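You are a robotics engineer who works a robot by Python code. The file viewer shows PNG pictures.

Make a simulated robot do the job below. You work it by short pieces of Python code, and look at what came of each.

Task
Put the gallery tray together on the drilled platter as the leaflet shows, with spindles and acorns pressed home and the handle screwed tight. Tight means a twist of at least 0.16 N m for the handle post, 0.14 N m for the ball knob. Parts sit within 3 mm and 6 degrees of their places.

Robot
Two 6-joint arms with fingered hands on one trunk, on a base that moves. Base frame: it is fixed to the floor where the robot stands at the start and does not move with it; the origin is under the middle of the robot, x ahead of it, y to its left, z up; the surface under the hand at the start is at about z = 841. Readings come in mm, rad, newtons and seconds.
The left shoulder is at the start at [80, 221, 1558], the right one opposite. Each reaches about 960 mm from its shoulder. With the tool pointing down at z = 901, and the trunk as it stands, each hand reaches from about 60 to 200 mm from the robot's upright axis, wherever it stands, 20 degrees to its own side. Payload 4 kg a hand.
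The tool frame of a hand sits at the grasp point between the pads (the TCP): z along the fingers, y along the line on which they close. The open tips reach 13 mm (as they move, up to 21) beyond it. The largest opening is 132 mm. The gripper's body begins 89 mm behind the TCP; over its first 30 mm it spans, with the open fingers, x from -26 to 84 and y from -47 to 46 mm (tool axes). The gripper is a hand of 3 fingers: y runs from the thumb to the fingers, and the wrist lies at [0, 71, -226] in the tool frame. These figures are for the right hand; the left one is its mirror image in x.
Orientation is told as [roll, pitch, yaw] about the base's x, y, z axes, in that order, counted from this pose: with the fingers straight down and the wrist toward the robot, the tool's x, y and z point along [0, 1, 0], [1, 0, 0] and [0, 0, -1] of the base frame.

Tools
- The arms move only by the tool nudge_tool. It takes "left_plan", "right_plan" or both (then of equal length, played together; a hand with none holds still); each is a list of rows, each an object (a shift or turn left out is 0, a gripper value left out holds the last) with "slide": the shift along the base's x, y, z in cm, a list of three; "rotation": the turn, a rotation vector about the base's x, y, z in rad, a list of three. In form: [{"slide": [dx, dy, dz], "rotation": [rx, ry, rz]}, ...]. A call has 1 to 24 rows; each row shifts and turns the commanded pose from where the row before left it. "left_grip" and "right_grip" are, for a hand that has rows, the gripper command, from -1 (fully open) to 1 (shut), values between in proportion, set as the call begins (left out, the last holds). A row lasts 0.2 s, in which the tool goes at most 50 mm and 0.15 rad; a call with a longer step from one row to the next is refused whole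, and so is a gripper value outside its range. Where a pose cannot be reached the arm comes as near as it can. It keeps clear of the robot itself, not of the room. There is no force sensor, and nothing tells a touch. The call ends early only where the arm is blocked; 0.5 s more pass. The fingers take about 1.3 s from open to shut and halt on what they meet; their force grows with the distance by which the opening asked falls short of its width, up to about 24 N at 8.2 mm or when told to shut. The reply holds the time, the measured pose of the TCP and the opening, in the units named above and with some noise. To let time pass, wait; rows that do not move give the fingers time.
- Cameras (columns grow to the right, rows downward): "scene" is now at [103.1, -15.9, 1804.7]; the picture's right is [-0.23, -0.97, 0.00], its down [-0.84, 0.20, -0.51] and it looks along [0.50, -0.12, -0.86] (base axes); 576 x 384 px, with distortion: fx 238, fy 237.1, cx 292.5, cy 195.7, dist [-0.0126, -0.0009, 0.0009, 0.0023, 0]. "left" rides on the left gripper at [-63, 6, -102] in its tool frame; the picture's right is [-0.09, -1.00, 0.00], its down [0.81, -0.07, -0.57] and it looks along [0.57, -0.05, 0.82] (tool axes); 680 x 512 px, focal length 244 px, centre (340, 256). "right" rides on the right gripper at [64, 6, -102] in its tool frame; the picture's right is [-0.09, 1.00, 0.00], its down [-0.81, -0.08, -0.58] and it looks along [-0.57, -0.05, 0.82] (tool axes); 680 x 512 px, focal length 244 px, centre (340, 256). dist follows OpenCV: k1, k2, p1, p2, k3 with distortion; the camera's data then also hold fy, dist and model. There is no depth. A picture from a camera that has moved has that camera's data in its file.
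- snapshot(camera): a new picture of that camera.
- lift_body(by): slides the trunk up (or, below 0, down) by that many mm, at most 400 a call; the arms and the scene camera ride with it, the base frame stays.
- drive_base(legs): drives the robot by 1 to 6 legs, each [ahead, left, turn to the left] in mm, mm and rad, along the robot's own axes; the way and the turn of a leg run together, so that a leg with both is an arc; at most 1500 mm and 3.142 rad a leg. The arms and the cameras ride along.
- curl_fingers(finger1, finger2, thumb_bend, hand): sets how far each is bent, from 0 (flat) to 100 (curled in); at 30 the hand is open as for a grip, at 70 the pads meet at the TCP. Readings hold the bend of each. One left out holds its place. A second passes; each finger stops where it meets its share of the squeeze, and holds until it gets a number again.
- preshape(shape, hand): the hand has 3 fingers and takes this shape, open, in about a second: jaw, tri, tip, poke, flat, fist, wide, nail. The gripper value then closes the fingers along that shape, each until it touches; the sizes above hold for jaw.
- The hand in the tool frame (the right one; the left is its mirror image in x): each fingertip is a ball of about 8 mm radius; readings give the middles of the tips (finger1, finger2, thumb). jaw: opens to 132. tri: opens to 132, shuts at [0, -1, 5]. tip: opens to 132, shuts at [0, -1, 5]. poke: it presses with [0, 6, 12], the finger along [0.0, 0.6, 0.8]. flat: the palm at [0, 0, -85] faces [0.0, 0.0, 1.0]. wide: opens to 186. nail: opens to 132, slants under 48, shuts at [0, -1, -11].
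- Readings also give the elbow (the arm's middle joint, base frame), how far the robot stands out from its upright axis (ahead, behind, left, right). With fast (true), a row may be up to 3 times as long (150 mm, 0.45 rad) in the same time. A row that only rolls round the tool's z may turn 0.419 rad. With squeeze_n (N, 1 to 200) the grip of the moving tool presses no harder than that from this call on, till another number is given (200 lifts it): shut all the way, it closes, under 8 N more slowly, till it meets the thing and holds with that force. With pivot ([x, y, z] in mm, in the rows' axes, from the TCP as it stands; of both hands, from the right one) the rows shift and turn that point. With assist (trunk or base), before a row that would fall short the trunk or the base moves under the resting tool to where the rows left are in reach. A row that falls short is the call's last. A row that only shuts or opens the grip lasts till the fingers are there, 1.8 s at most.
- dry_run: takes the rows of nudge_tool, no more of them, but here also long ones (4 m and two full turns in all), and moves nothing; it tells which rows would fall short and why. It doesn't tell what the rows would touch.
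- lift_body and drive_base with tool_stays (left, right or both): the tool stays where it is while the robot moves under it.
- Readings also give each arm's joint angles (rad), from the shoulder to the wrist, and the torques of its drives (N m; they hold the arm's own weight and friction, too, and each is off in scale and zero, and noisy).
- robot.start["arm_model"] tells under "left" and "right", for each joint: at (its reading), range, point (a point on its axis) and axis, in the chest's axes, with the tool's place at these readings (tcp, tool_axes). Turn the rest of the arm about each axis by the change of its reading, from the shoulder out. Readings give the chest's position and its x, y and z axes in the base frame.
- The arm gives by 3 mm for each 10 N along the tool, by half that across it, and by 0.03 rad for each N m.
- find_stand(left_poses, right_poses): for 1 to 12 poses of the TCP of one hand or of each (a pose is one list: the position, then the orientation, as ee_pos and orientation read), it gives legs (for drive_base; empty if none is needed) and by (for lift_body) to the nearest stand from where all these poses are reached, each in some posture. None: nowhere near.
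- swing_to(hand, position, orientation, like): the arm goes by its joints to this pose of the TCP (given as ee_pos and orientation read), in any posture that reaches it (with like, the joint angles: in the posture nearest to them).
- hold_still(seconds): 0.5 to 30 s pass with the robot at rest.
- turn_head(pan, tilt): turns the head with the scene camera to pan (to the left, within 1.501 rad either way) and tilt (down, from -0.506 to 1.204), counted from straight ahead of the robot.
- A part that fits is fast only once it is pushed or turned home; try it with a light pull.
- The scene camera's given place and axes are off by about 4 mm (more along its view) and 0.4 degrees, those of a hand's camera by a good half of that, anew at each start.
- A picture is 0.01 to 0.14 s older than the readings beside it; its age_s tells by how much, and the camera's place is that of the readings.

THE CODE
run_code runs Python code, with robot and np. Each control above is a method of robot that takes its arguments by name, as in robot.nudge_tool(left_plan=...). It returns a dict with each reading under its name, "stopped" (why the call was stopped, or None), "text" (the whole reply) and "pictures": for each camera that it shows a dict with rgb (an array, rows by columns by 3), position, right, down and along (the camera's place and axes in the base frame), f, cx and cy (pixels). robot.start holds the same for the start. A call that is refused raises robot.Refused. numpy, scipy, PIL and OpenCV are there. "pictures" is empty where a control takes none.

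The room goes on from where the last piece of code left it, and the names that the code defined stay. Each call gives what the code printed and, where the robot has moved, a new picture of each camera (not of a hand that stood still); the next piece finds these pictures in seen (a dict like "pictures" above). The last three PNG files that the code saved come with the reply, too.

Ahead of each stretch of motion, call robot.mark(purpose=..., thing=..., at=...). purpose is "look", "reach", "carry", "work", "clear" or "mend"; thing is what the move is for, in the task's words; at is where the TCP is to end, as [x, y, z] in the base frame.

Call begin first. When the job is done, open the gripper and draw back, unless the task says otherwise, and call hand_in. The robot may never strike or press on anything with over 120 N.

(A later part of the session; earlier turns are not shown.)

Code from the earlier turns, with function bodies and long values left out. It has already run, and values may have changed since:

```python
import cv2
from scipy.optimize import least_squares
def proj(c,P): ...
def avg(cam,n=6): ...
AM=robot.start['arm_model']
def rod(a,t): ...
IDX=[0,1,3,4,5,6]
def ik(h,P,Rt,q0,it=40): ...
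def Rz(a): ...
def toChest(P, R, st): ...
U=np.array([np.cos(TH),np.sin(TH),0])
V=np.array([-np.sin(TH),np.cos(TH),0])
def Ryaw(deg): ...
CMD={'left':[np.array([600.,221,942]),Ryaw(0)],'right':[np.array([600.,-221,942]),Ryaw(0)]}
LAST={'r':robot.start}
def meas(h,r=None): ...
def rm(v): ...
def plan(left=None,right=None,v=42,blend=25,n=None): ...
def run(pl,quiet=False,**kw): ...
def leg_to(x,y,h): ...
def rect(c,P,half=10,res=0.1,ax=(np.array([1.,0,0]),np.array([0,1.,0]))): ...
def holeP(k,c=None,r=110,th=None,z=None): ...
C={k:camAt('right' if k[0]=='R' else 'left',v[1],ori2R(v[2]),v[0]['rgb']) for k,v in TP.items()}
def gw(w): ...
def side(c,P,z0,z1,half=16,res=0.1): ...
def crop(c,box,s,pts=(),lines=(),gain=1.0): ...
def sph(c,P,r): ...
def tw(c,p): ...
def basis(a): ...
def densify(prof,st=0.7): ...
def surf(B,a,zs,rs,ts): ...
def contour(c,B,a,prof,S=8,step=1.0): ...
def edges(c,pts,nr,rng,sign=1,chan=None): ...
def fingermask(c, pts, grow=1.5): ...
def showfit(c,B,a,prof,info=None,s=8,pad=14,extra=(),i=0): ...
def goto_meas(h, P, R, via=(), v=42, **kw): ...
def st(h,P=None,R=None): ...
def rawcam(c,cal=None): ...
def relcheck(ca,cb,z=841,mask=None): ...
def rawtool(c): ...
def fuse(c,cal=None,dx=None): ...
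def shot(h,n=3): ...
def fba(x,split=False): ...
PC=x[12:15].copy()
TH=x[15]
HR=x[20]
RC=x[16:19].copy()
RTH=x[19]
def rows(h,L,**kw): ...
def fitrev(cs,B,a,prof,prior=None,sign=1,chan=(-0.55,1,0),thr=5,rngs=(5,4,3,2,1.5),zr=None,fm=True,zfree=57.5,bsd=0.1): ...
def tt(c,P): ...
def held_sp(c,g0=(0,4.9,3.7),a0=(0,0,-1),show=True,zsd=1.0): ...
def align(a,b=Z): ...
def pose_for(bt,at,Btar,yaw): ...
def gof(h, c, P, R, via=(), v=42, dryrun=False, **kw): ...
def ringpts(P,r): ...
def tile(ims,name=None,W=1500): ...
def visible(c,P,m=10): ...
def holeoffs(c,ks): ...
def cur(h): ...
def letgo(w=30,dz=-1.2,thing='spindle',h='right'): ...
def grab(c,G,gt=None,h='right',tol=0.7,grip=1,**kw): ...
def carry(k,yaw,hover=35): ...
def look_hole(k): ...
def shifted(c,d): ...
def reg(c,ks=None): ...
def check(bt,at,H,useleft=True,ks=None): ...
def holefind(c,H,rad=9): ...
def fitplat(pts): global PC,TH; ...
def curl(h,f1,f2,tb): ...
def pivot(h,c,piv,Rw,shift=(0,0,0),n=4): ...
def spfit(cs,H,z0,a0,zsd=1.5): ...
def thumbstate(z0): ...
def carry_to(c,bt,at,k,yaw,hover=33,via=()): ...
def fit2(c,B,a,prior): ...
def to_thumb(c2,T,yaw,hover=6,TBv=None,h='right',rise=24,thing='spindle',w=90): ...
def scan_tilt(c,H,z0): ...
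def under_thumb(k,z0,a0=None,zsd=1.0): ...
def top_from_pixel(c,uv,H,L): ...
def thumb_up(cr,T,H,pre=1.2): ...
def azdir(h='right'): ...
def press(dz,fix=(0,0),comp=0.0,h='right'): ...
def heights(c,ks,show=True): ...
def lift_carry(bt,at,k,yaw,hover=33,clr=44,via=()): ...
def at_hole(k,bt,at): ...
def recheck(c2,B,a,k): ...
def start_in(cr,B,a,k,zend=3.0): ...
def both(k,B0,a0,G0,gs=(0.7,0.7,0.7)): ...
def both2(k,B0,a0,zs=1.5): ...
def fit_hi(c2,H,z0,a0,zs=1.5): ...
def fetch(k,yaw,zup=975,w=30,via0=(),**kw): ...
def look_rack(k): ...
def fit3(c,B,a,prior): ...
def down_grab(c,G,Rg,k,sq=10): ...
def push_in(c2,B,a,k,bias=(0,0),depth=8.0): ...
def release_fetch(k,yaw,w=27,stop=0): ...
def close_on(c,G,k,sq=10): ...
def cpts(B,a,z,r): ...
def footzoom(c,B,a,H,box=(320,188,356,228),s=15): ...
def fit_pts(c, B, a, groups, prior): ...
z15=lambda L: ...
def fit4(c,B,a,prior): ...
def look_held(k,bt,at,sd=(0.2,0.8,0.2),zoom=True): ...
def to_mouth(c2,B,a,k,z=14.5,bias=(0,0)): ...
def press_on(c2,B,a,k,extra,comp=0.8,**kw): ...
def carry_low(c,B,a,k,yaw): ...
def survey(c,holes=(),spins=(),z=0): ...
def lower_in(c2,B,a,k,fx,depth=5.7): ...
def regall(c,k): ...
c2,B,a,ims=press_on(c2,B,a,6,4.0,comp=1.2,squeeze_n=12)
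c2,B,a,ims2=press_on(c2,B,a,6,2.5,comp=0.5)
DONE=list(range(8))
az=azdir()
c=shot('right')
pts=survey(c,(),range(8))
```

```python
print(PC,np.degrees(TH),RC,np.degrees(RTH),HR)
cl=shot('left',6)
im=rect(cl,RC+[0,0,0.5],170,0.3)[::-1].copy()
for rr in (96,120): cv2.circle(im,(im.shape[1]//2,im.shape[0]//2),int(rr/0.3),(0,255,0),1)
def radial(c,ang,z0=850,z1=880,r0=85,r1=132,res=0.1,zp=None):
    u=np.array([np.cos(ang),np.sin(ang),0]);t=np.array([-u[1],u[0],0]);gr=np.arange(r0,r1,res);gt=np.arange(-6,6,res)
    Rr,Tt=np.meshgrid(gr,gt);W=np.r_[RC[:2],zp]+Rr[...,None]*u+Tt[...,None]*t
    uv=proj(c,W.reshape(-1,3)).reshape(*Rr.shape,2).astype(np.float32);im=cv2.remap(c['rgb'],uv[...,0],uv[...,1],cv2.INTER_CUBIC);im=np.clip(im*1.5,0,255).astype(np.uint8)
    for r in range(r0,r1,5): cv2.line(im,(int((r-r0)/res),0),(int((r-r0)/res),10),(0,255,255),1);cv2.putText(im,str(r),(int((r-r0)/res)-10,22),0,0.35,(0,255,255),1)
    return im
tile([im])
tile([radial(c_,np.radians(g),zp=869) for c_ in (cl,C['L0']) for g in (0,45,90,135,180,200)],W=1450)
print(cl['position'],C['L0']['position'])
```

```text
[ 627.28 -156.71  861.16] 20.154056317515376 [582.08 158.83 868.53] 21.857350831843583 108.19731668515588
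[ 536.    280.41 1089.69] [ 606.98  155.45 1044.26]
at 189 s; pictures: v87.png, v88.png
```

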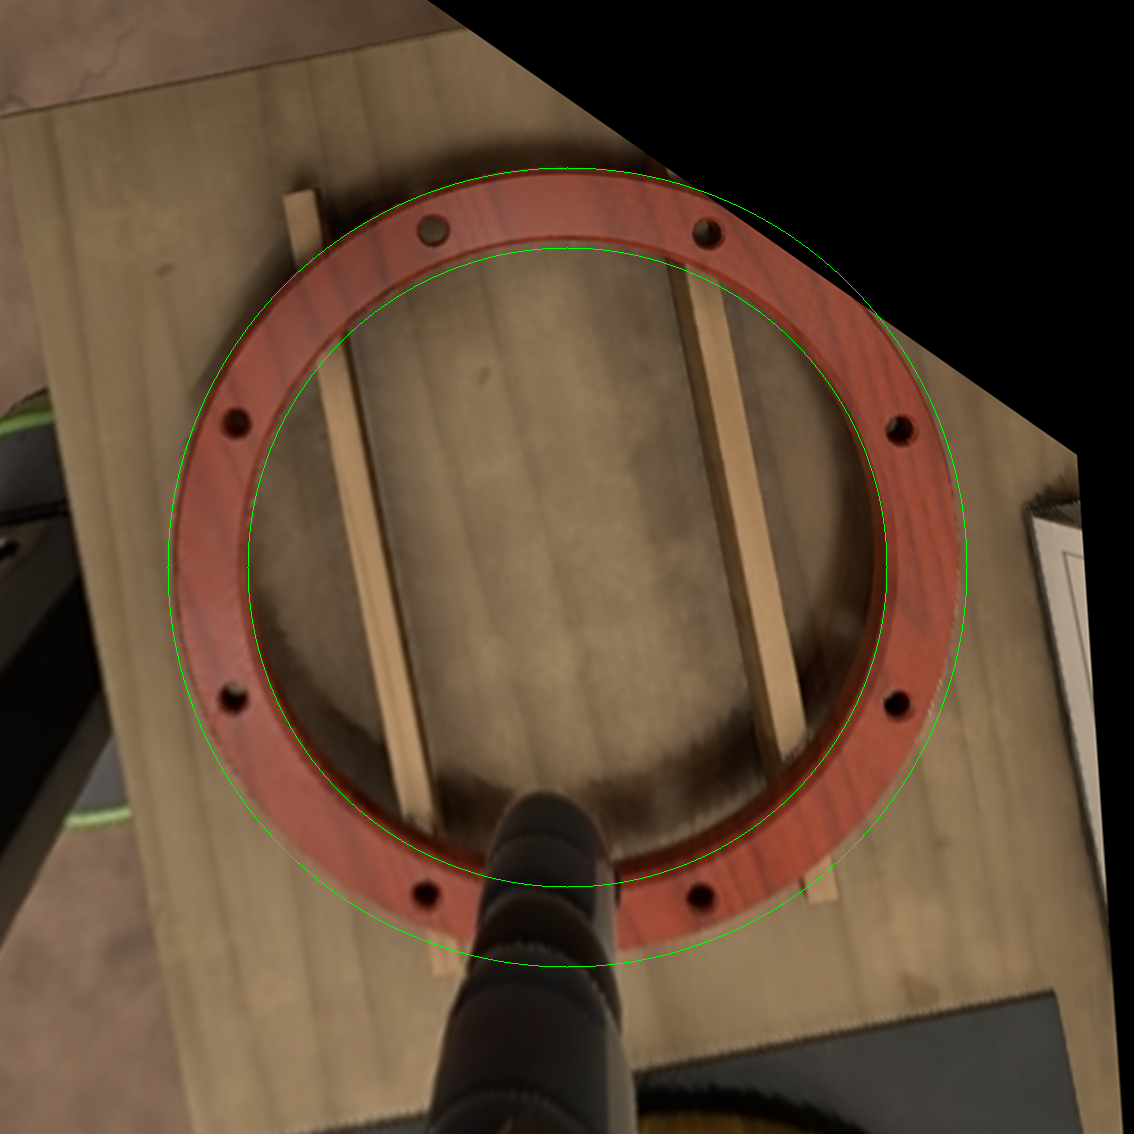

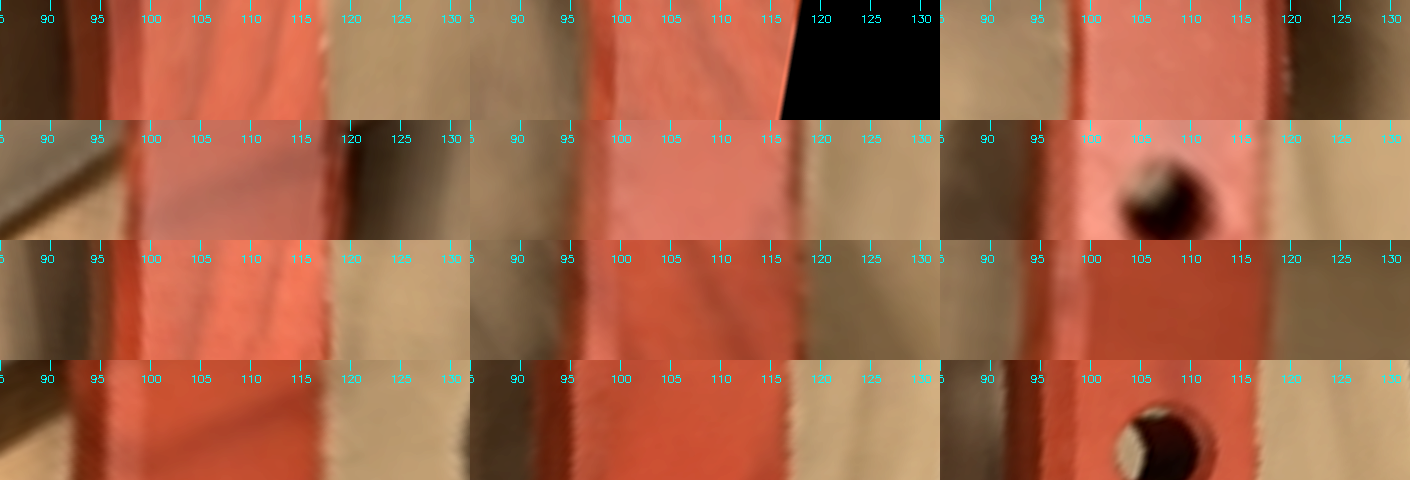

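```python
TH0=np.radians(10.9)
def margin(h,P,yaw,st,tilt=0.0):
    R=Ryaw(yaw)@rod(np.array([1.,0,0]),-tilt) if tilt else Ryaw(yaw)
    p,R=toChest(P,R,st)
    sg=1 if h=='right' else -1
    az=np.arctan2(p[1]+221*sg,p[0]-74);rel=(np.radians(yaw)-st[2]-az+np.pi)%(2*np.pi)-np.pi
    q0=np.array([-az*sg,0.2,0,1.5,-0.6*np.sin(rel)*sg,-1.5,-rel*sg*0.95])
    q,e=ik(h,p,R,q0,60); rg=np.array(AM[h]['range'])
    mg=np.minimum(q-rg[:,0],rg[:,1]-q); mg[3]=min(mg[3],q[3]-0.15)
    return (mg[IDX].min() if e<2e-3 else -e),q
def ud(deg): return np.array([np.cos(np.radians(deg)),np.sin(np.radians(deg)),0])
PHL,PHR=114,356
cs=[np.r_[RC[:2],869],np.r_[RC[:2],925],np.r_[RC[:2]+[8,-55],960],np.r_[PC[:2],960],np.r_[PC[:2],925]]
b0=np.array(LAST['r']['robot x, y, heading']);print(b0)
for du in (-40,0,30):
  for dv in (120,160,200):
    for cz in (1520,1560):
        b=np.r_[b0[:2],0]+du*U+dv*V;s_=(b[0],b[1],TH0,cz)
        ml=[margin('left',c_+108*ud(PHL),PHL,s_)[0] for c_ in cs];mr=[margin('right',c_+108*ud(PHR),PHR-180,s_)[0] for c_ in cs]
        ac=[max(margin('left',P,y,s_)[0] for y in (150,170,185)) for P in ((768,224,858),(895,283,858))]
        hl=[max(margin('left',holeP(k,PC,HR,TH,950),y,s_)[0] for y in (100,120,140)) for k in (1,2,3)]
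        print(du,dv,cz,np.round(ml,2),np.round(mr,2),np.round(ac,2),np.round(hl,2))
```

```text
[ 244.2  -217.4     0.19]
-40 120 1520 [0.35 0.22 0.24 0.68 0.73] [0.48 0.8  0.72 0.35 0.39] [ 0.84 -0.16] [0.66 0.59 0.68]
-40 120 1560 [0.44 0.31 0.33 0.74 0.79] [-0.05  0.59  0.82  0.39  0.44] [ 0.6  -0.24] [0.72 0.67 0.78]
-40 160 1520 [0.42 0.29 0.32 0.6  0.64] [0.71 0.82 0.72 0.25 0.28] [ 0.83 -0.15] [0.64 0.63 0.68]
-40 160 1560 [0.51 0.38 0.41 0.65 0.71] [0.43 0.79 0.82 0.28 0.31] [ 0.62 -0.23] [0.74 0.72 0.74]
-40 200 1520 [0.49 0.37 0.4  0.52 0.57] [0.87 0.81 0.74 0.14 0.16] [ 0.74 -0.17] [0.7  0.68 0.62]
-40 200 1560 [0.58 0.46 0.49 0.58 0.63] [0.65 0.92 0.81 0.16 0.19] [ 0.6  -0.24] [0.8  0.78 0.68]
0 120 1520 [0.32 0.19 0.23 0.61 0.67] [0.71 0.75 0.66 0.37 0.41] [ 0.87 -0.08] [0.61 0.6  0.61]
0 120 1560 [0.41 0.28 0.32 0.68 0.73] [0.43 0.79 0.75 0.42 0.46] [ 0.85 -0.14] [0.68 0.7  0.72]
0 160 1520 [0.4  0.27 0.32 0.53 0.58] [0.88 0.75 0.67 0.26 0.29] [ 0.78 -0.07] [0.64 0.65 0.61]
0 160 1560 [0.48 0.36 0.41 0.58 0.63] [0.67 0.85 0.76 0.29 0.33] [ 0.86 -0.13] [0.74 0.75 0.66]
0 200 1520 [0.48 0.36 0.41 0.45 0.49] [0.89 0.75 0.68 0.14 0.16] [ 0.69 -0.08] [0.7  0.7  0.54]
0 200 1560 [0.57 0.45 0.5  0.5  0.55] [0.84 0.85 0.78 0.16 0.18] [ 0.79 -0.15] [0.8 0.8 0.6]
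30 120 1520 [0.29 0.17 0.22 0.55 0.62] [0.83 0.7  0.61 0.39 0.43] [0.86 0.42] [0.59 0.62 0.56]
30 120 1560 [0.38 0.26 0.31 0.63 0.68] [0.61 0.8  0.71 0.44 0.48] [ 0.95 -0.1 ] [0.69 0.73 0.68]
30 160 1520 [0.38 0.26 0.32 0.48 0.52] [0.84 0.7  0.63 0.27 0.3 ] [0.77 0.44] [0.65 0.68 0.54]
30 160 1560 [0.47 0.35 0.41 0.52 0.57] [0.8  0.8  0.72 0.3  0.34] [ 0.85 -0.07] [0.75 0.78 0.59]
30 200 1520 [0.48 0.36 0.42 0.39 0.43] [0.85 0.71 0.65 0.14 0.16] [0.67 0.43] [0.7  0.69 0.47]
30 200 1560 [0.57 0.44 0.51 0.44 0.48] [0.94 0.8  0.75 0.16 0.19] [ 0.75 -0.09] [0.8  0.75 0.52]
at 189 s; pictures: none, as the robot has not moved
```

```python
b=np.r_[b0[:2],0]+150*V
lg=leg_to(b[0],b[1],b0[2]);print(lg)
robot.mark(purpose='reach',thing='ring',at=(np.r_[RC[:2],869]+108*ud(PHR)).tolist())
r=robot.drive_base(legs=[lg],tool_stays='left');LAST['r']=r;print(r['text'])
for h in ('left','right'):
    p,R=meas(h);CMD[h]=[p.copy(),R.copy()]
```

```text
[-0.33613298878727627, 149.99962338157337, 0.0]
time: 192.9
left_ee_pos: [499.8, 220.7, 987.2]
left_orientation: [0.006, -0.002, 2.439]
left_grip_width: 132.0
left_shape: jaw
left_bend: [30.0, 30.0, 30.0]
left_fingertips: [[-11.6, 74.2, 4.9], [12.0, 73.6, 4.8], [-0.2, -75.4, 3.6]]
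left_joint angles: [0.342, -0.431, 0.0, 2.149, 0.654, -1.477, 1.927]
left_joint torques: [-1.84, 0.66, 0.7, 8.91, 0.28, 0.01, -0.2]
left_elbow: [148.5, 91.6, 1203.1]
right_ee_pos: [641.3, -109.9, 994.9]
right_orientation: [-0.018, -0.117, 2.657]
right_grip_width: 44.7
right_shape: jaw
right_bend: [57.0, 57.0, 56.0]
right_fingertips: [[11.8, 30.1, 4.7], [-11.9, 30.2, 4.5], [-0.9, -30.6, 4.3]]
right_joint angles: [-0.428, -0.152, 0.0, 1.967, -0.508, -1.52, -2.082]
right_joint torques: [1.13, 6.83, -1.49, 5.64, -0.21, 0.03, 0.19]
right_elbow: [322.4, -292.5, 1182.2]
trunk travel left (down, up): [-811.0, 29.0]
robot x, y, heading: [215.9, -80.7, 0.185]
stands out: [475.0, 290.0, 359.0, 316.0]
chest position: [217.9, -78.7, 1558.6]
chest axes: [[0.982, 0.1891, -0.0009], [-0.1891, 0.982, 0.0003], [0.001, -0.0002, 1.0]]
head pan, tilt: [-0.234, 1.028]
at 193 s; pictures: scene, right, left
```

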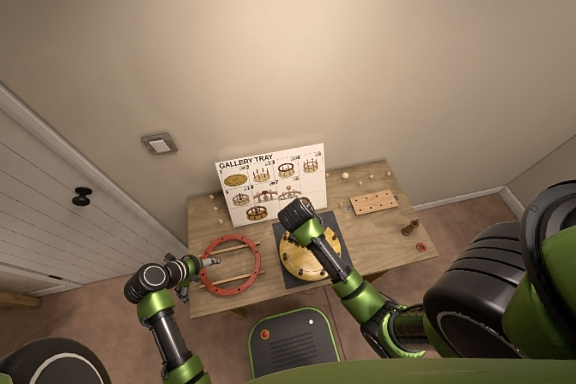

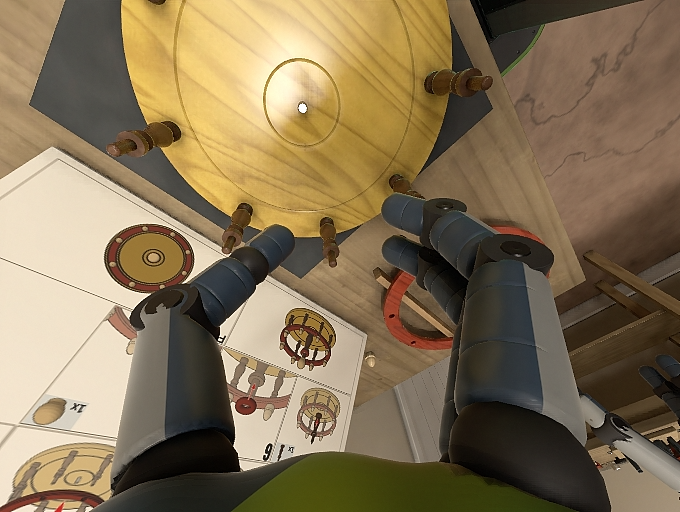

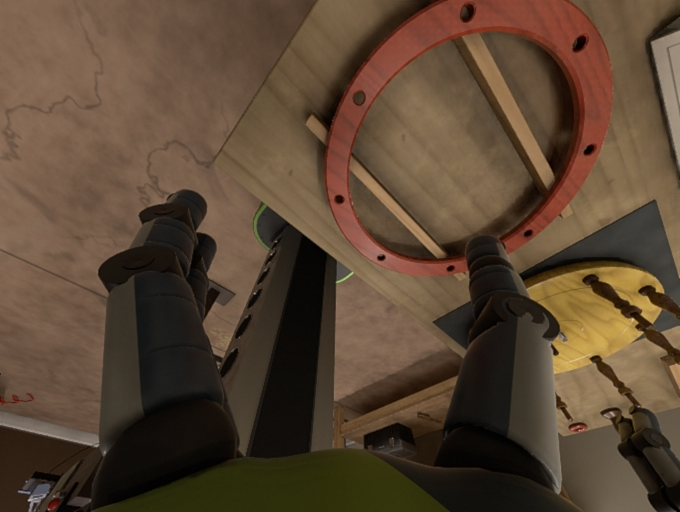

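```python
import inspect
cs=avg('scene'); cl=shot('left'); cr=shot('right')
print(cs.keys())
print(meas('left'),meas('right'))
```

```text
dict_keys(['position', 'right', 'down', 'along', 'f', 'cx', 'cy', 'fy', 'dist', 'model', 'age_s', 'rgb', 'spread'])
(array([499.8, 220.7, 987.2]), array([[-0.65, -0.76, -0.01],
       [-0.76,  0.65, -0.  ],
       [ 0.01,  0.  , -1.  ]])) (array([ 641.3, -109.9,  994.9]), array([[-0.47, -0.88, -0.09],
       [-0.88,  0.46,  0.07],
       [-0.02,  0.12, -0.99]]))
at 193 s; pictures: none, as the robot has not moved
```

```python
def ringlines(c,RC=RC,RTH=RTH,z=869):
    L=[proj(c,ringpts([RC[0],RC[1],z],r)) for r in (99.3,117.2)]
    for k in range(8): L.append(proj(c,ringpts(np.array([RC[0],RC[1],z])+108.2*ud(RTH+45*k),4.5)))
    return L
tile([crop(cs,(0,0,576,384),2.5,lines=ringlines(cs))]);tile([crop(cl,(0,0,680,512),2,lines=ringlines(cl))]);tile([crop(cr,(0,0,680,512),2)])
```

```text
at 193 s; pictures: v89.png, v90.png, v91.png
```

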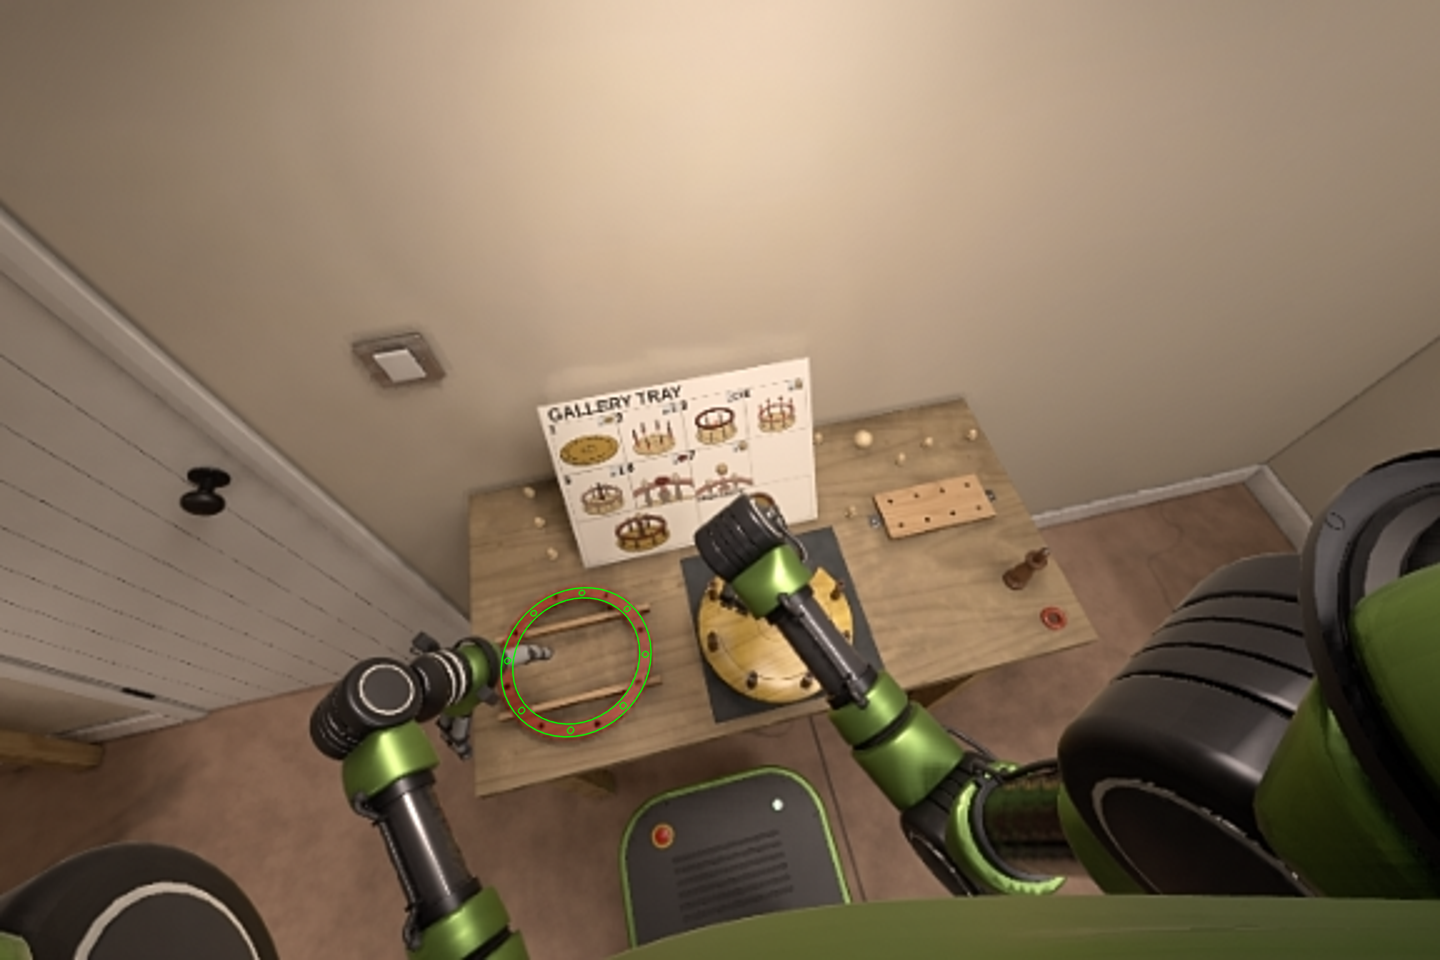

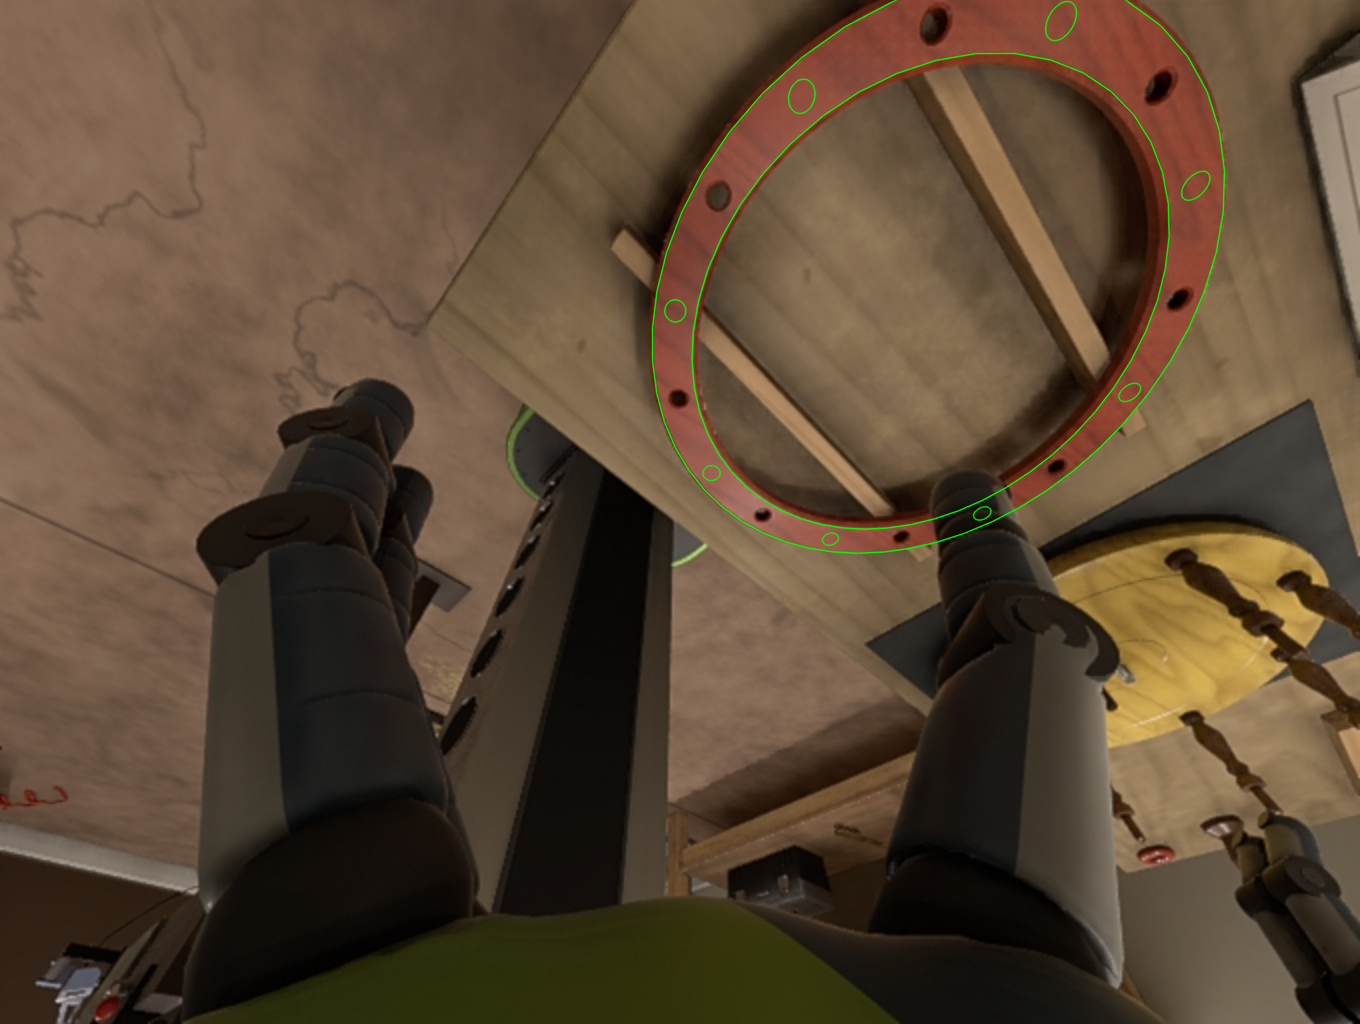

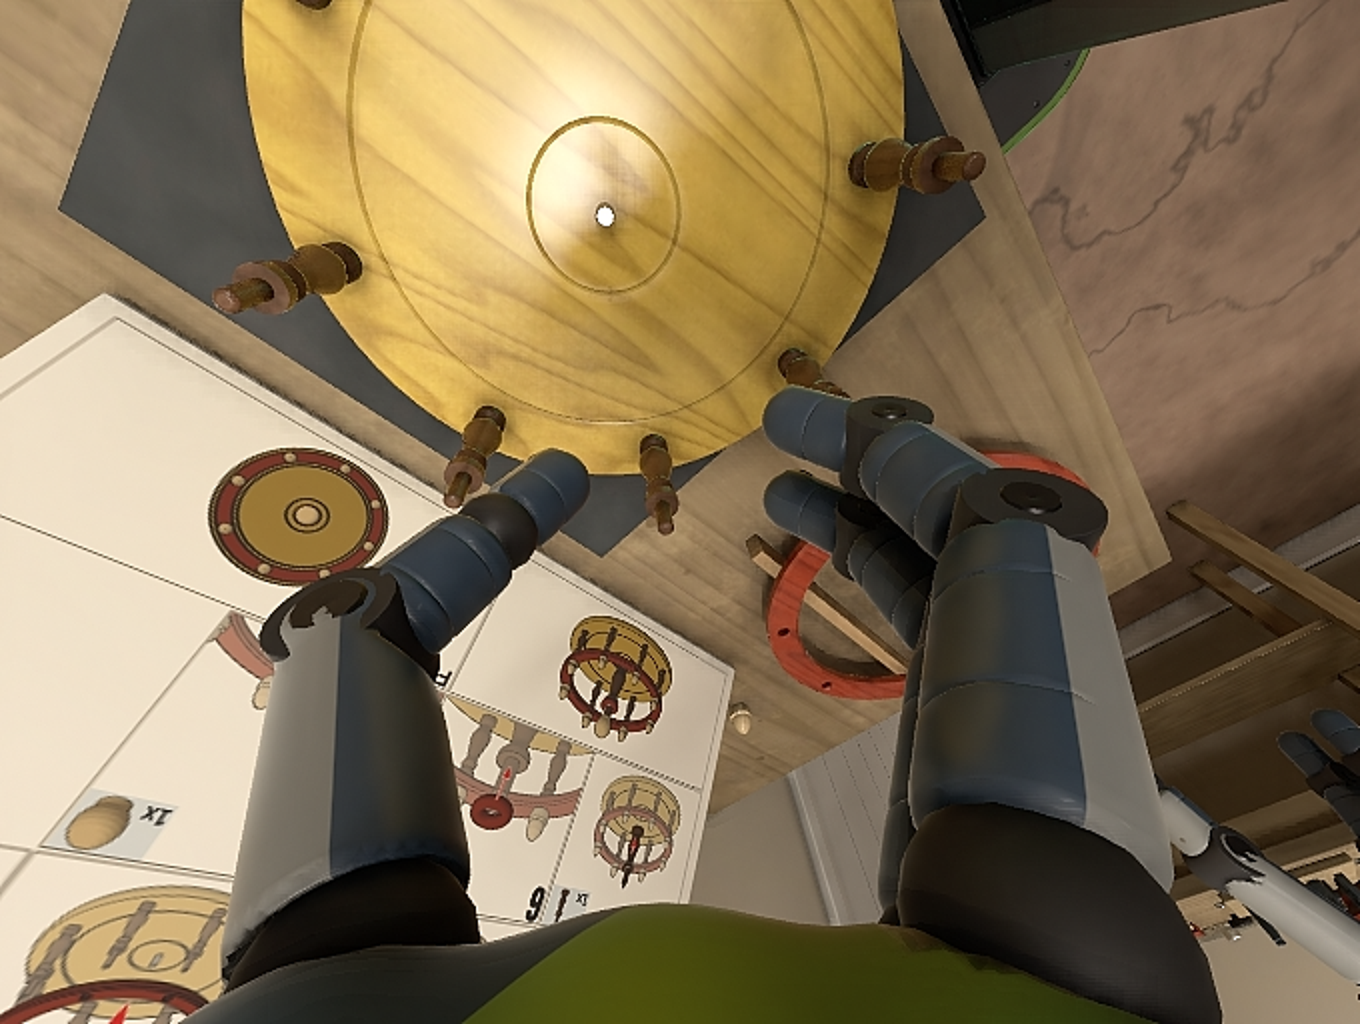

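```python
print(RC,RTH,np.degrees(RTH),TH,np.degrees(TH),PHL,PHR,HR)
print({k:v for k,v in LAST['r'].items() if k not in('pictures','text')})
```

```text
[582.08 158.83 868.53] 0.38148273777919195 21.857350831843583 0.351754640373007 20.154056317515376 114 356 108.19731668515588
{'stopped': None, 'time': 192.9, 'left_ee_pos': [499.8, 220.7, 987.2], 'left_orientation': [0.006, -0.002, 2.439], 'left_grip_width': 132.0, 'left_shape': 'jaw', 'left_bend': [30.0, 30.0, 30.0], 'left_fingertips': [[-11.6, 74.2, 4.9], [12.0, 73.6, 4.8], [-0.2, -75.4, 3.6]], 'left_joint angles': [0.342, -0.431, 0.0, 2.149, 0.654, -1.477, 1.927], 'left_joint torques': [-1.84, 0.66, 0.7, 8.91, 0.28, 0.01, -0.2], 'left_elbow': [148.5, 91.6, 1203.1], 'right_ee_pos': [641.3, -109.9, 994.9], 'right_orientation': [-0.018, -0.117, 2.657], 'right_grip_width': 44.7, 'right_shape': 'jaw', 'right_bend': [57.0, 57.0, 56.0], 'right_fingertips': [[11.8, 30.1, 4.7], [-11.9, 30.2, 4.5], [-0.9, -30.6, 4.3]], 'right_joint angles': [-0.428, -0.152, 0.0, 1.967, -0.508, -1.52, -2.082], 'right_joint torques': [1.13, 6.83, -1.49, 5.64, -0.21, 0.03, 0.19], 'right_elbow': [322.4, -292.5, 1182.2], 'trunk travel left (down, up)': [-811.0, 29.0], 'robot x, y, heading': [215.9, -80.7, 0.185], 'stands out': [475.0, 290.0, 359.0, 316.0], 'chest position': [217.9, -78.7, 1558.6], 'chest axes': [[0.982, 0.1891, -0.0009], [-0.1891, 0.982, 0.0003], [0.001, -0.0002, 1.0]], 'head pan, tilt': [-0.234, 1.028]}
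at 193 s; pictures: none, as the robot has not moved
```

```python
def ringlines(c,RC_=None,RTH_=None,z=None,rr=(99.3,117.2)):
    RC_=RC if RC_ is None else RC_;RTH_=RTH if RTH_ is None else RTH_;z=RC_[2] if z is None else z
    L=[proj(c,ringpts([RC_[0],RC_[1],z],r)) for r in rr]
    for k in range(8): L.append(proj(c,ringpts(holeP(k,RC_,HR,RTH_,z),4.5)))
    return L
ims=[]
for k in range(8):
    H=holeP(k,RC,HR,RTH)
    if visible(cl,H):
        im=rect(cl,H,13,0.08).copy();n=im.shape[0]
        cv2.circle(im,(n//2,n//2),int(4.5/0.08),(0,255,0),1);cv2.putText(im,str(k),(5,20),0,0.7,(0,255,255),2)
        ims.append(np.clip(im*1.4,0,255).astype(np.uint8))
tile(ims)
pts=survey(cr,(),range(8))
print(PC,np.degrees(TH))
print([ (k,np.degrees(RTH)+45*k) for k in range(8)])
```

```text
{0: [-1.3, 0.8], 1: [-1.2, 0.6], 3: [-1.0, 0.8], 7: [-1.3, 0.9]}
[ 627.28 -156.71  861.16] 20.154056317515376
[(0, np.float64(21.857350831843583)), (1, np.float64(66.85735083184358)), (2, np.float64(111.85735083184358)), (3, np.float64(156.85735083184358)), (4, np.float64(201.85735083184358)), (5, np.float64(246.85735083184358)), (6, np.float64(291.8573508318436)), (7, np.float64(336.8573508318436))]
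at 193 s; pictures: v92.png
```

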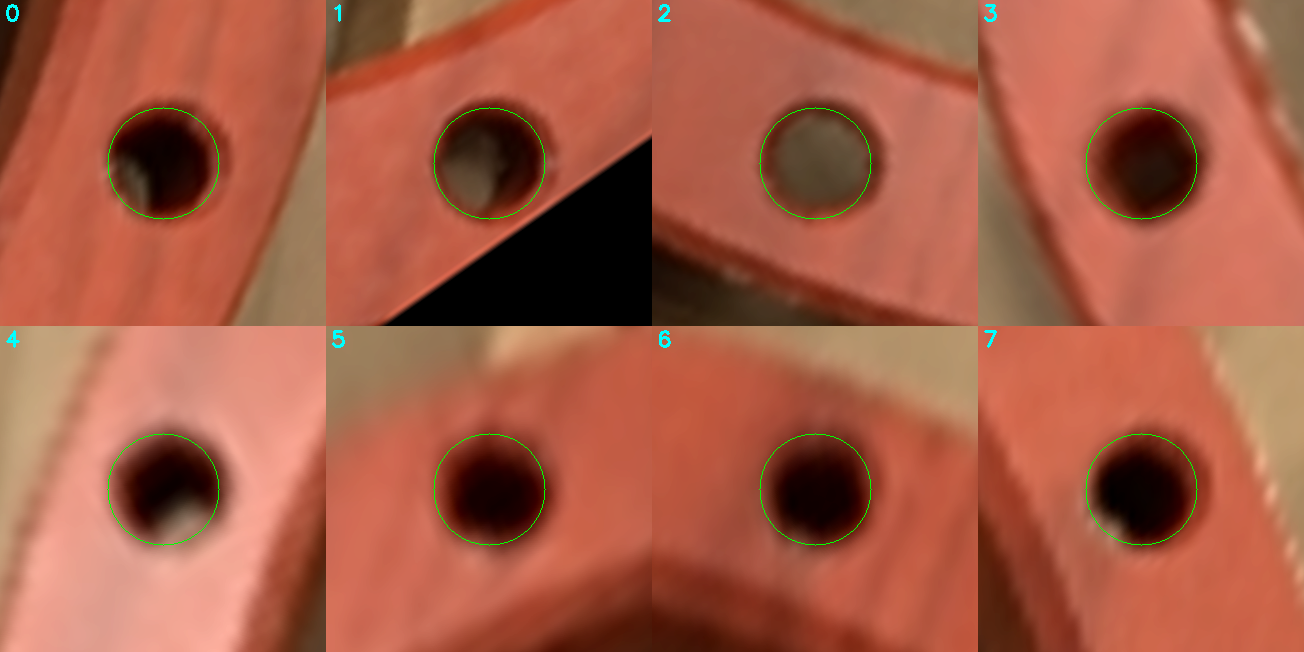

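```python
ZG=869.0
GL=np.r_[RC[:2],ZG]+108.2*ud(PHL); GR=np.r_[RC[:2],ZG]+108.2*ud(PHR)
RL=Ryaw(114);RR=Ryaw(176)
pl=plan(left=[(GL+[-8,-8,70],RL),(GL+[0,0,30],RL),(GL+[0,0,6],RL)],right=[(GR+[-12,-90,120],Ryaw(168)),(GR+[0,0,75],RR),(GR+[0,0,6],RR)],v=40)
print(len(pl['left_plan']),GL,GR)
t=robot.dry_run(**pl)['text'];print(t)
if 'every row' in t:
    robot.mark(purpose='reach',thing='ring',at=[float(x) for x in GR])
    run(pl,left_grip=gw(40),right_grip=gw(40))
    cl=shot('left');cr=shot('right')
    st('left');st('right');print(cl['tp'],cr['tp'])
    tile([crop(cl,(0,0,680,512),1.1,lines=ringlines(cl)),crop(cr,(0,0,680,512),1.1,lines=ringlines(cr))])
```

```text
10 [538.07 257.67 869.  ] [690.01 151.28 869.  ]
every row is in reach
left fingertips at the last pose, as now bent (base frame): [[518.0, 331.0, 870.0], [496.0, 321.0, 870.0], [568.0, 190.0, 871.0]]
right fingertips at the last pose, as now bent (base frame): [[660.0, 141.0, 870.0], [661.0, 165.0, 870.0], [721.0, 149.0, 871.0]]
t=196.0 left pos [536.6 259.5 875.3] err [-1.47  1.83  0.3 ] rot err(mrad) [-1.51 -3.96  4.33] w 40.1 stopped: None
t=196.0 right pos [688.3 151.7 873.3] err [-1.71  0.42 -1.7 ] rot err(mrad) [ 1.14  1.92 -2.78] w 39.8 stopped: None
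t=196.0 left [536.6 259.5 875.3] aim-off [-1.47  1.83  0.3 ] w=40.1 tips [[-12.4, 27.2, 4.9], [12.2, 27.8, 5.6], [-0.2, -27.2, 3.7]]
t=196.0 right [688.3 151.7 873.3] aim-off [-1.71  0.42 -1.7 ] w=39.8 tips [[12.1, 28.4, 5.3], [-11.5, 27.0, 5.1], [-0.6, -29.1, 4.1]]
[536.25 259.3  875.24] [688.75 151.59 873.48]
at 196 s; pictures: scene, right, left, v93.png
```

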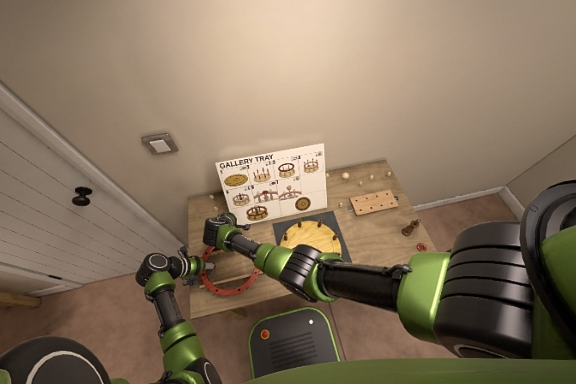

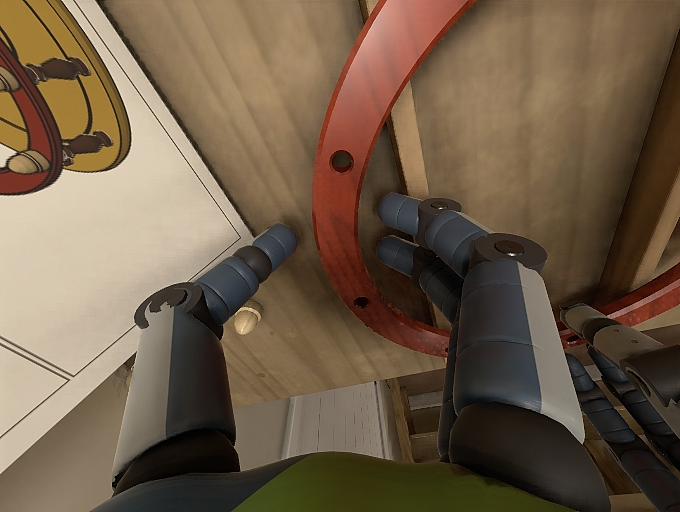

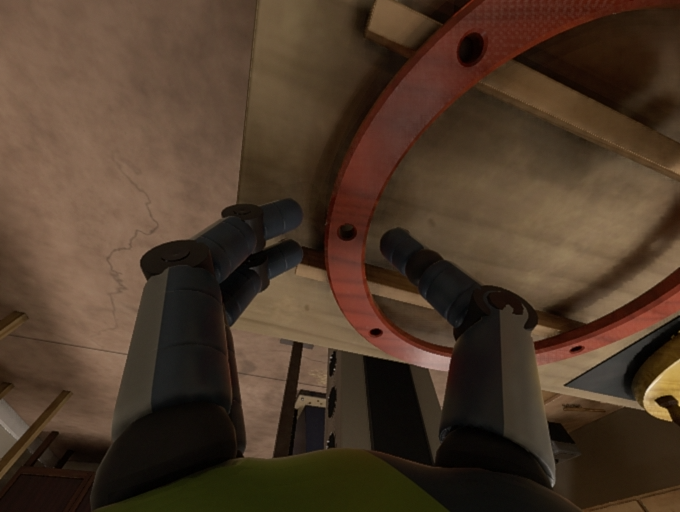

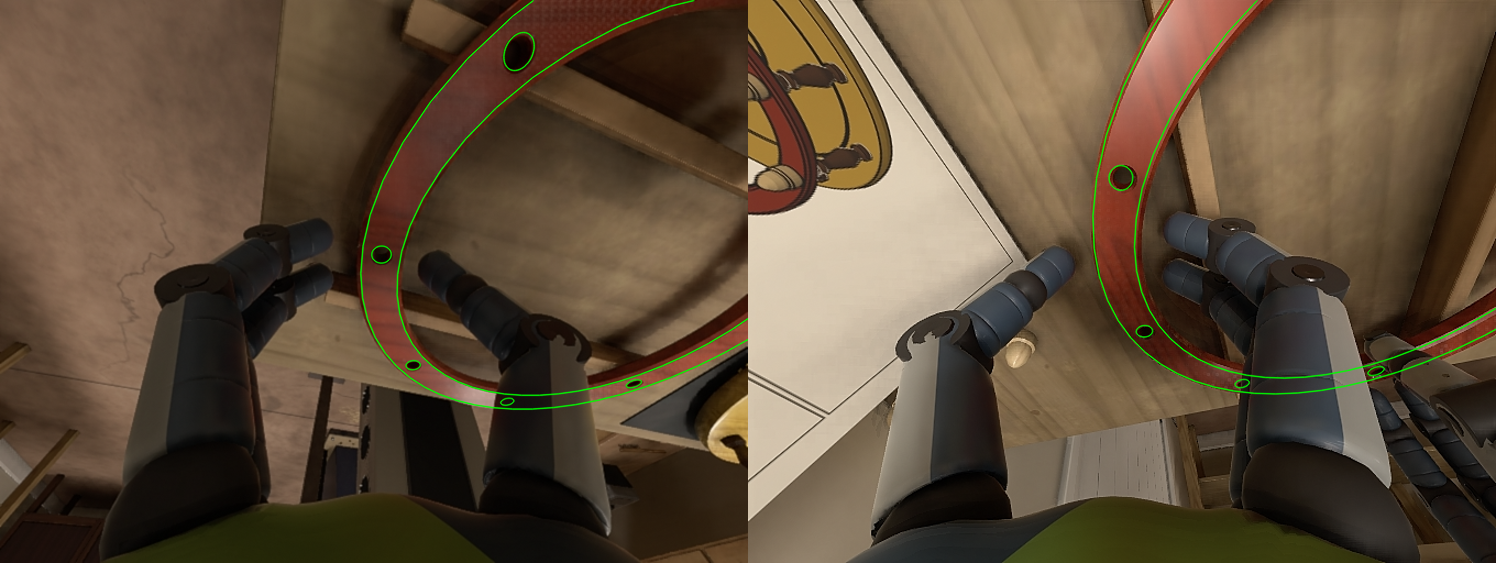

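```python
def ringframe(x):
    # x: centre of top face (3), tilt about x,y (rad), turn (rad)
    return np.array(x[:3]),rm([x[3],x[4],0])@Rz(x[5])
def rhole(x,k):
    C0,R0=ringframe(x);return C0+R0@(HR*ud(45*k))
def holeedge(c,x,k,r=5.0,rng=2.0,thr=6):
    C0,R0=ringframe(x);t=np.linspace(0,2*np.pi,28,endpoint=False)
    loc=HR*ud(45*k)+r*np.c_[np.cos(t),np.sin(t),0*t]
    pts=proj(c,C0+loc@R0.T);tg=np.roll(pts,-1,0)-np.roll(pts,1,0);nr=np.c_[tg[:,1],-tg[:,0]];nr/=np.linalg.norm(nr,axis=1)[:,None]
    if ((pts-pts.mean(0))*nr).sum()<0: nr=-nr
    s,g=edges(c,pts,nr,rng,1,(1,0,0));ok=g>thr
    return loc[ok],(pts+s[:,None]*nr)[ok],nr[ok],t[ok]
def fitholes(obs,x0,sd=(50,50,50,1,1,1),r0=4.8):
    x=np.array(x0,float);r=r0
    for rng in (3,2,1.5):
        D=[(c,k)+holeedge(c,x,k,r,rng) for c,ks in obs for k in ks]
        def f(y):
            C0,R0=ringframe(y[:6]);e=[]
            for c,k,loc,E,nr,t in D:
                if len(E): e.append(((proj(c,C0+(HR*ud(45*k)+y[6]*np.c_[np.cos(t),np.sin(t),0*t])@R0.T)-E)*nr).sum(1))
            e=np.concatenate(e)/0.6;e=np.sign(e)*np.sqrt(np.log1p(2*e*e)/2)
            return np.r_[e,(y[:6]-x0)/np.array(sd),(y[6]-r0)/0.2]
        so=least_squares(f,np.r_[x,r],x_scale=[1,1,1,.01,.01,.01,1]);x=so.x[:6];r=so.x[6]
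    return x,r,np.sqrt(np.diag(np.linalg.pinv(so.jac.T@so.jac))),D
X0=np.r_[RC,0,0,RTH]
for nm,obs in (('L',[(cl,[1,2,3,5])]),('R',[(cr,[7,0,2])]),('both',[(cl,[1,2,3,5]),(cr,[7,0,2])])):
    x,r,sd,D=fitholes(obs,X0,sd=(50,50,50,0.004,0.004,1));print(nm,x[:3],x[3:5]*1000,np.degrees(x[5]),r,sd[:3])
ims=[]
for c,k,loc,E,nr,t in D:
    m=E.mean(0).astype(int);ims.append(crop(c,(m[0]-22,m[1]-22,m[0]+22,m[1]+22),8,pts=E,gain=1.5))
tile(ims)
```

```text
L [581.92 158.67 869.11] [-0.12  0.99] 21.880956099929982 5.040531012482826 [0.07 0.07 0.12]
R [581.31 159.1  869.64] [-1.53 -0.74] 21.463829736517972 4.416428605825119 [0.08 0.15 0.38]
both [581.56 158.43 869.23] [ 0.39 -5.46] 21.995971814331373 4.680477705523447 [0.05 0.05 0.07]
at 196 s; pictures: v94.png
```

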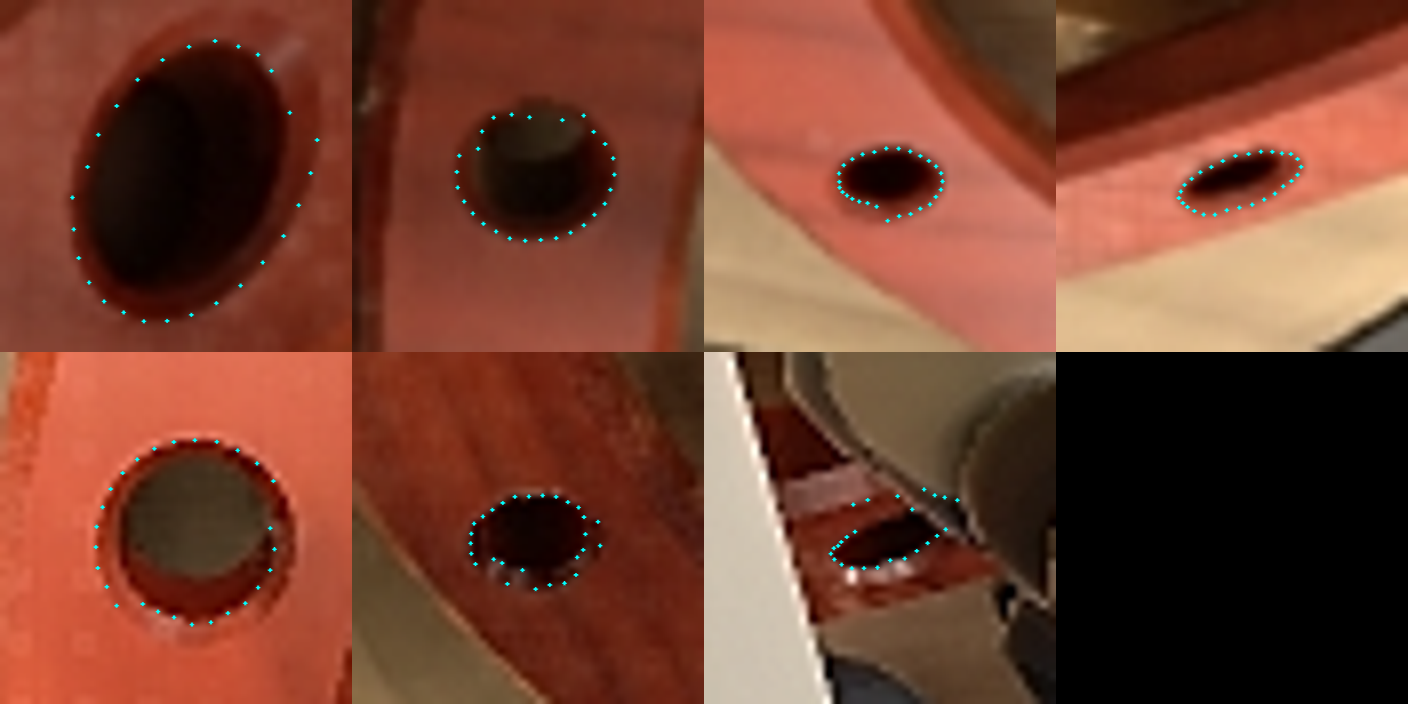

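```python
RC=np.array([581.8,158.7,869.2]);RTH=np.radians(21.9)
GL=RC+107.6*ud(PHL);GR=RC+107.8*ud(PHR)
def rows2(Ls,Rs,**kw):
    mk=lambda L:[{'slide':[float(a)/10 for a in l[:3]],'rotation':[float(a) for a in l[3:6]] if len(l)>3 else [0,0,0]} for l in L]
    return run({'left_plan':mk(Ls),'right_plan':mk(Rs)},True,**kw)
dl=GL-cl['tp'];dr=GR-cr['tp'];print(dl,dr)
rows2([dl],[dr])
st('left',GL);st('right',GR)
rows2([(0,0,0)],[(0,0,0)],left_grip=1,right_grip=1,squeeze_n=16)
st('left',GL);st('right',GR)
cl=shot('left');cr=shot('right')
X0=np.r_[RC,0,0,RTH]
for nm,obs in (('L',[(cl,[1,2,3])]),('R',[(cr,[7,0])]),('both',[(cl,[1,2,3]),(cr,[7,0])])):
    x,r,sd,D=fitholes(obs,X0,sd=(50,50,50,0.004,0.004,1),r0=5.0);print(nm,x[:3],x[3:5]*1000,np.degrees(x[5]),r,sd[:3])
tile([crop(cl,(220,130,480,380),2.8,gain=1.6),crop(cr,(220,130,480,380),2.8,gain=1.3)])
```

```text
[ 1.78 -2.3  -6.04] [ 0.59 -0.41 -4.28]
t=196.8 left [538.1 257.2 869.3] aim-off [-1.75  1.82  0.34] w=40.1 miss [0.06 0.2  0.1 ] tips [[-12.4, 27.2, 4.9], [12.2, 27.8, 5.6], [-0.2, -27.2, 3.7]]
t=196.8 right [691.2 150.1 870.2] aim-off [ 0.6  -0.77 -0.52] w=39.8 miss [ 1.86 -1.08  1.  ] tips [[12.1, 28.4, 5.3], [-11.5, 27.0, 5.1], [-0.6, -29.1, 4.1]]
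t=198.5 left [538.  257.  869.1] aim-off [-1.85  1.62  0.14] w=19.2 miss [-0.04  0.   -0.1 ] tips [[-12.1, 14.4, 4.9], [11.5, 16.1, 5.2], [-0.2, -17.7, 2.5]]
t=198.5 right [691.4 150.3 870.4] aim-off [ 0.8  -0.57 -0.32] w=19.4 miss [ 2.06 -0.88  1.2 ] tips [[11.9, 17.4, 4.3], [-12.4, 17.3, 4.8], [0.7, -18.3, 3.8]]
L [583.79 157.89 867.91] [-3.78  4.58] 21.878222181735502 4.945014003535646 [0.13 0.09 0.36]
R [584.02 158.67 869.71] [-0.3   0.29] 21.945503546813477 4.582205145239467 [0.09 0.28 0.56]
both [584.07 158.35 869.01] [-3.17 -4.98] 22.074967847478685 4.635423710497545 [0.07 0.07 0.19]
at 199 s; pictures: scene, right, left, v95.png
```

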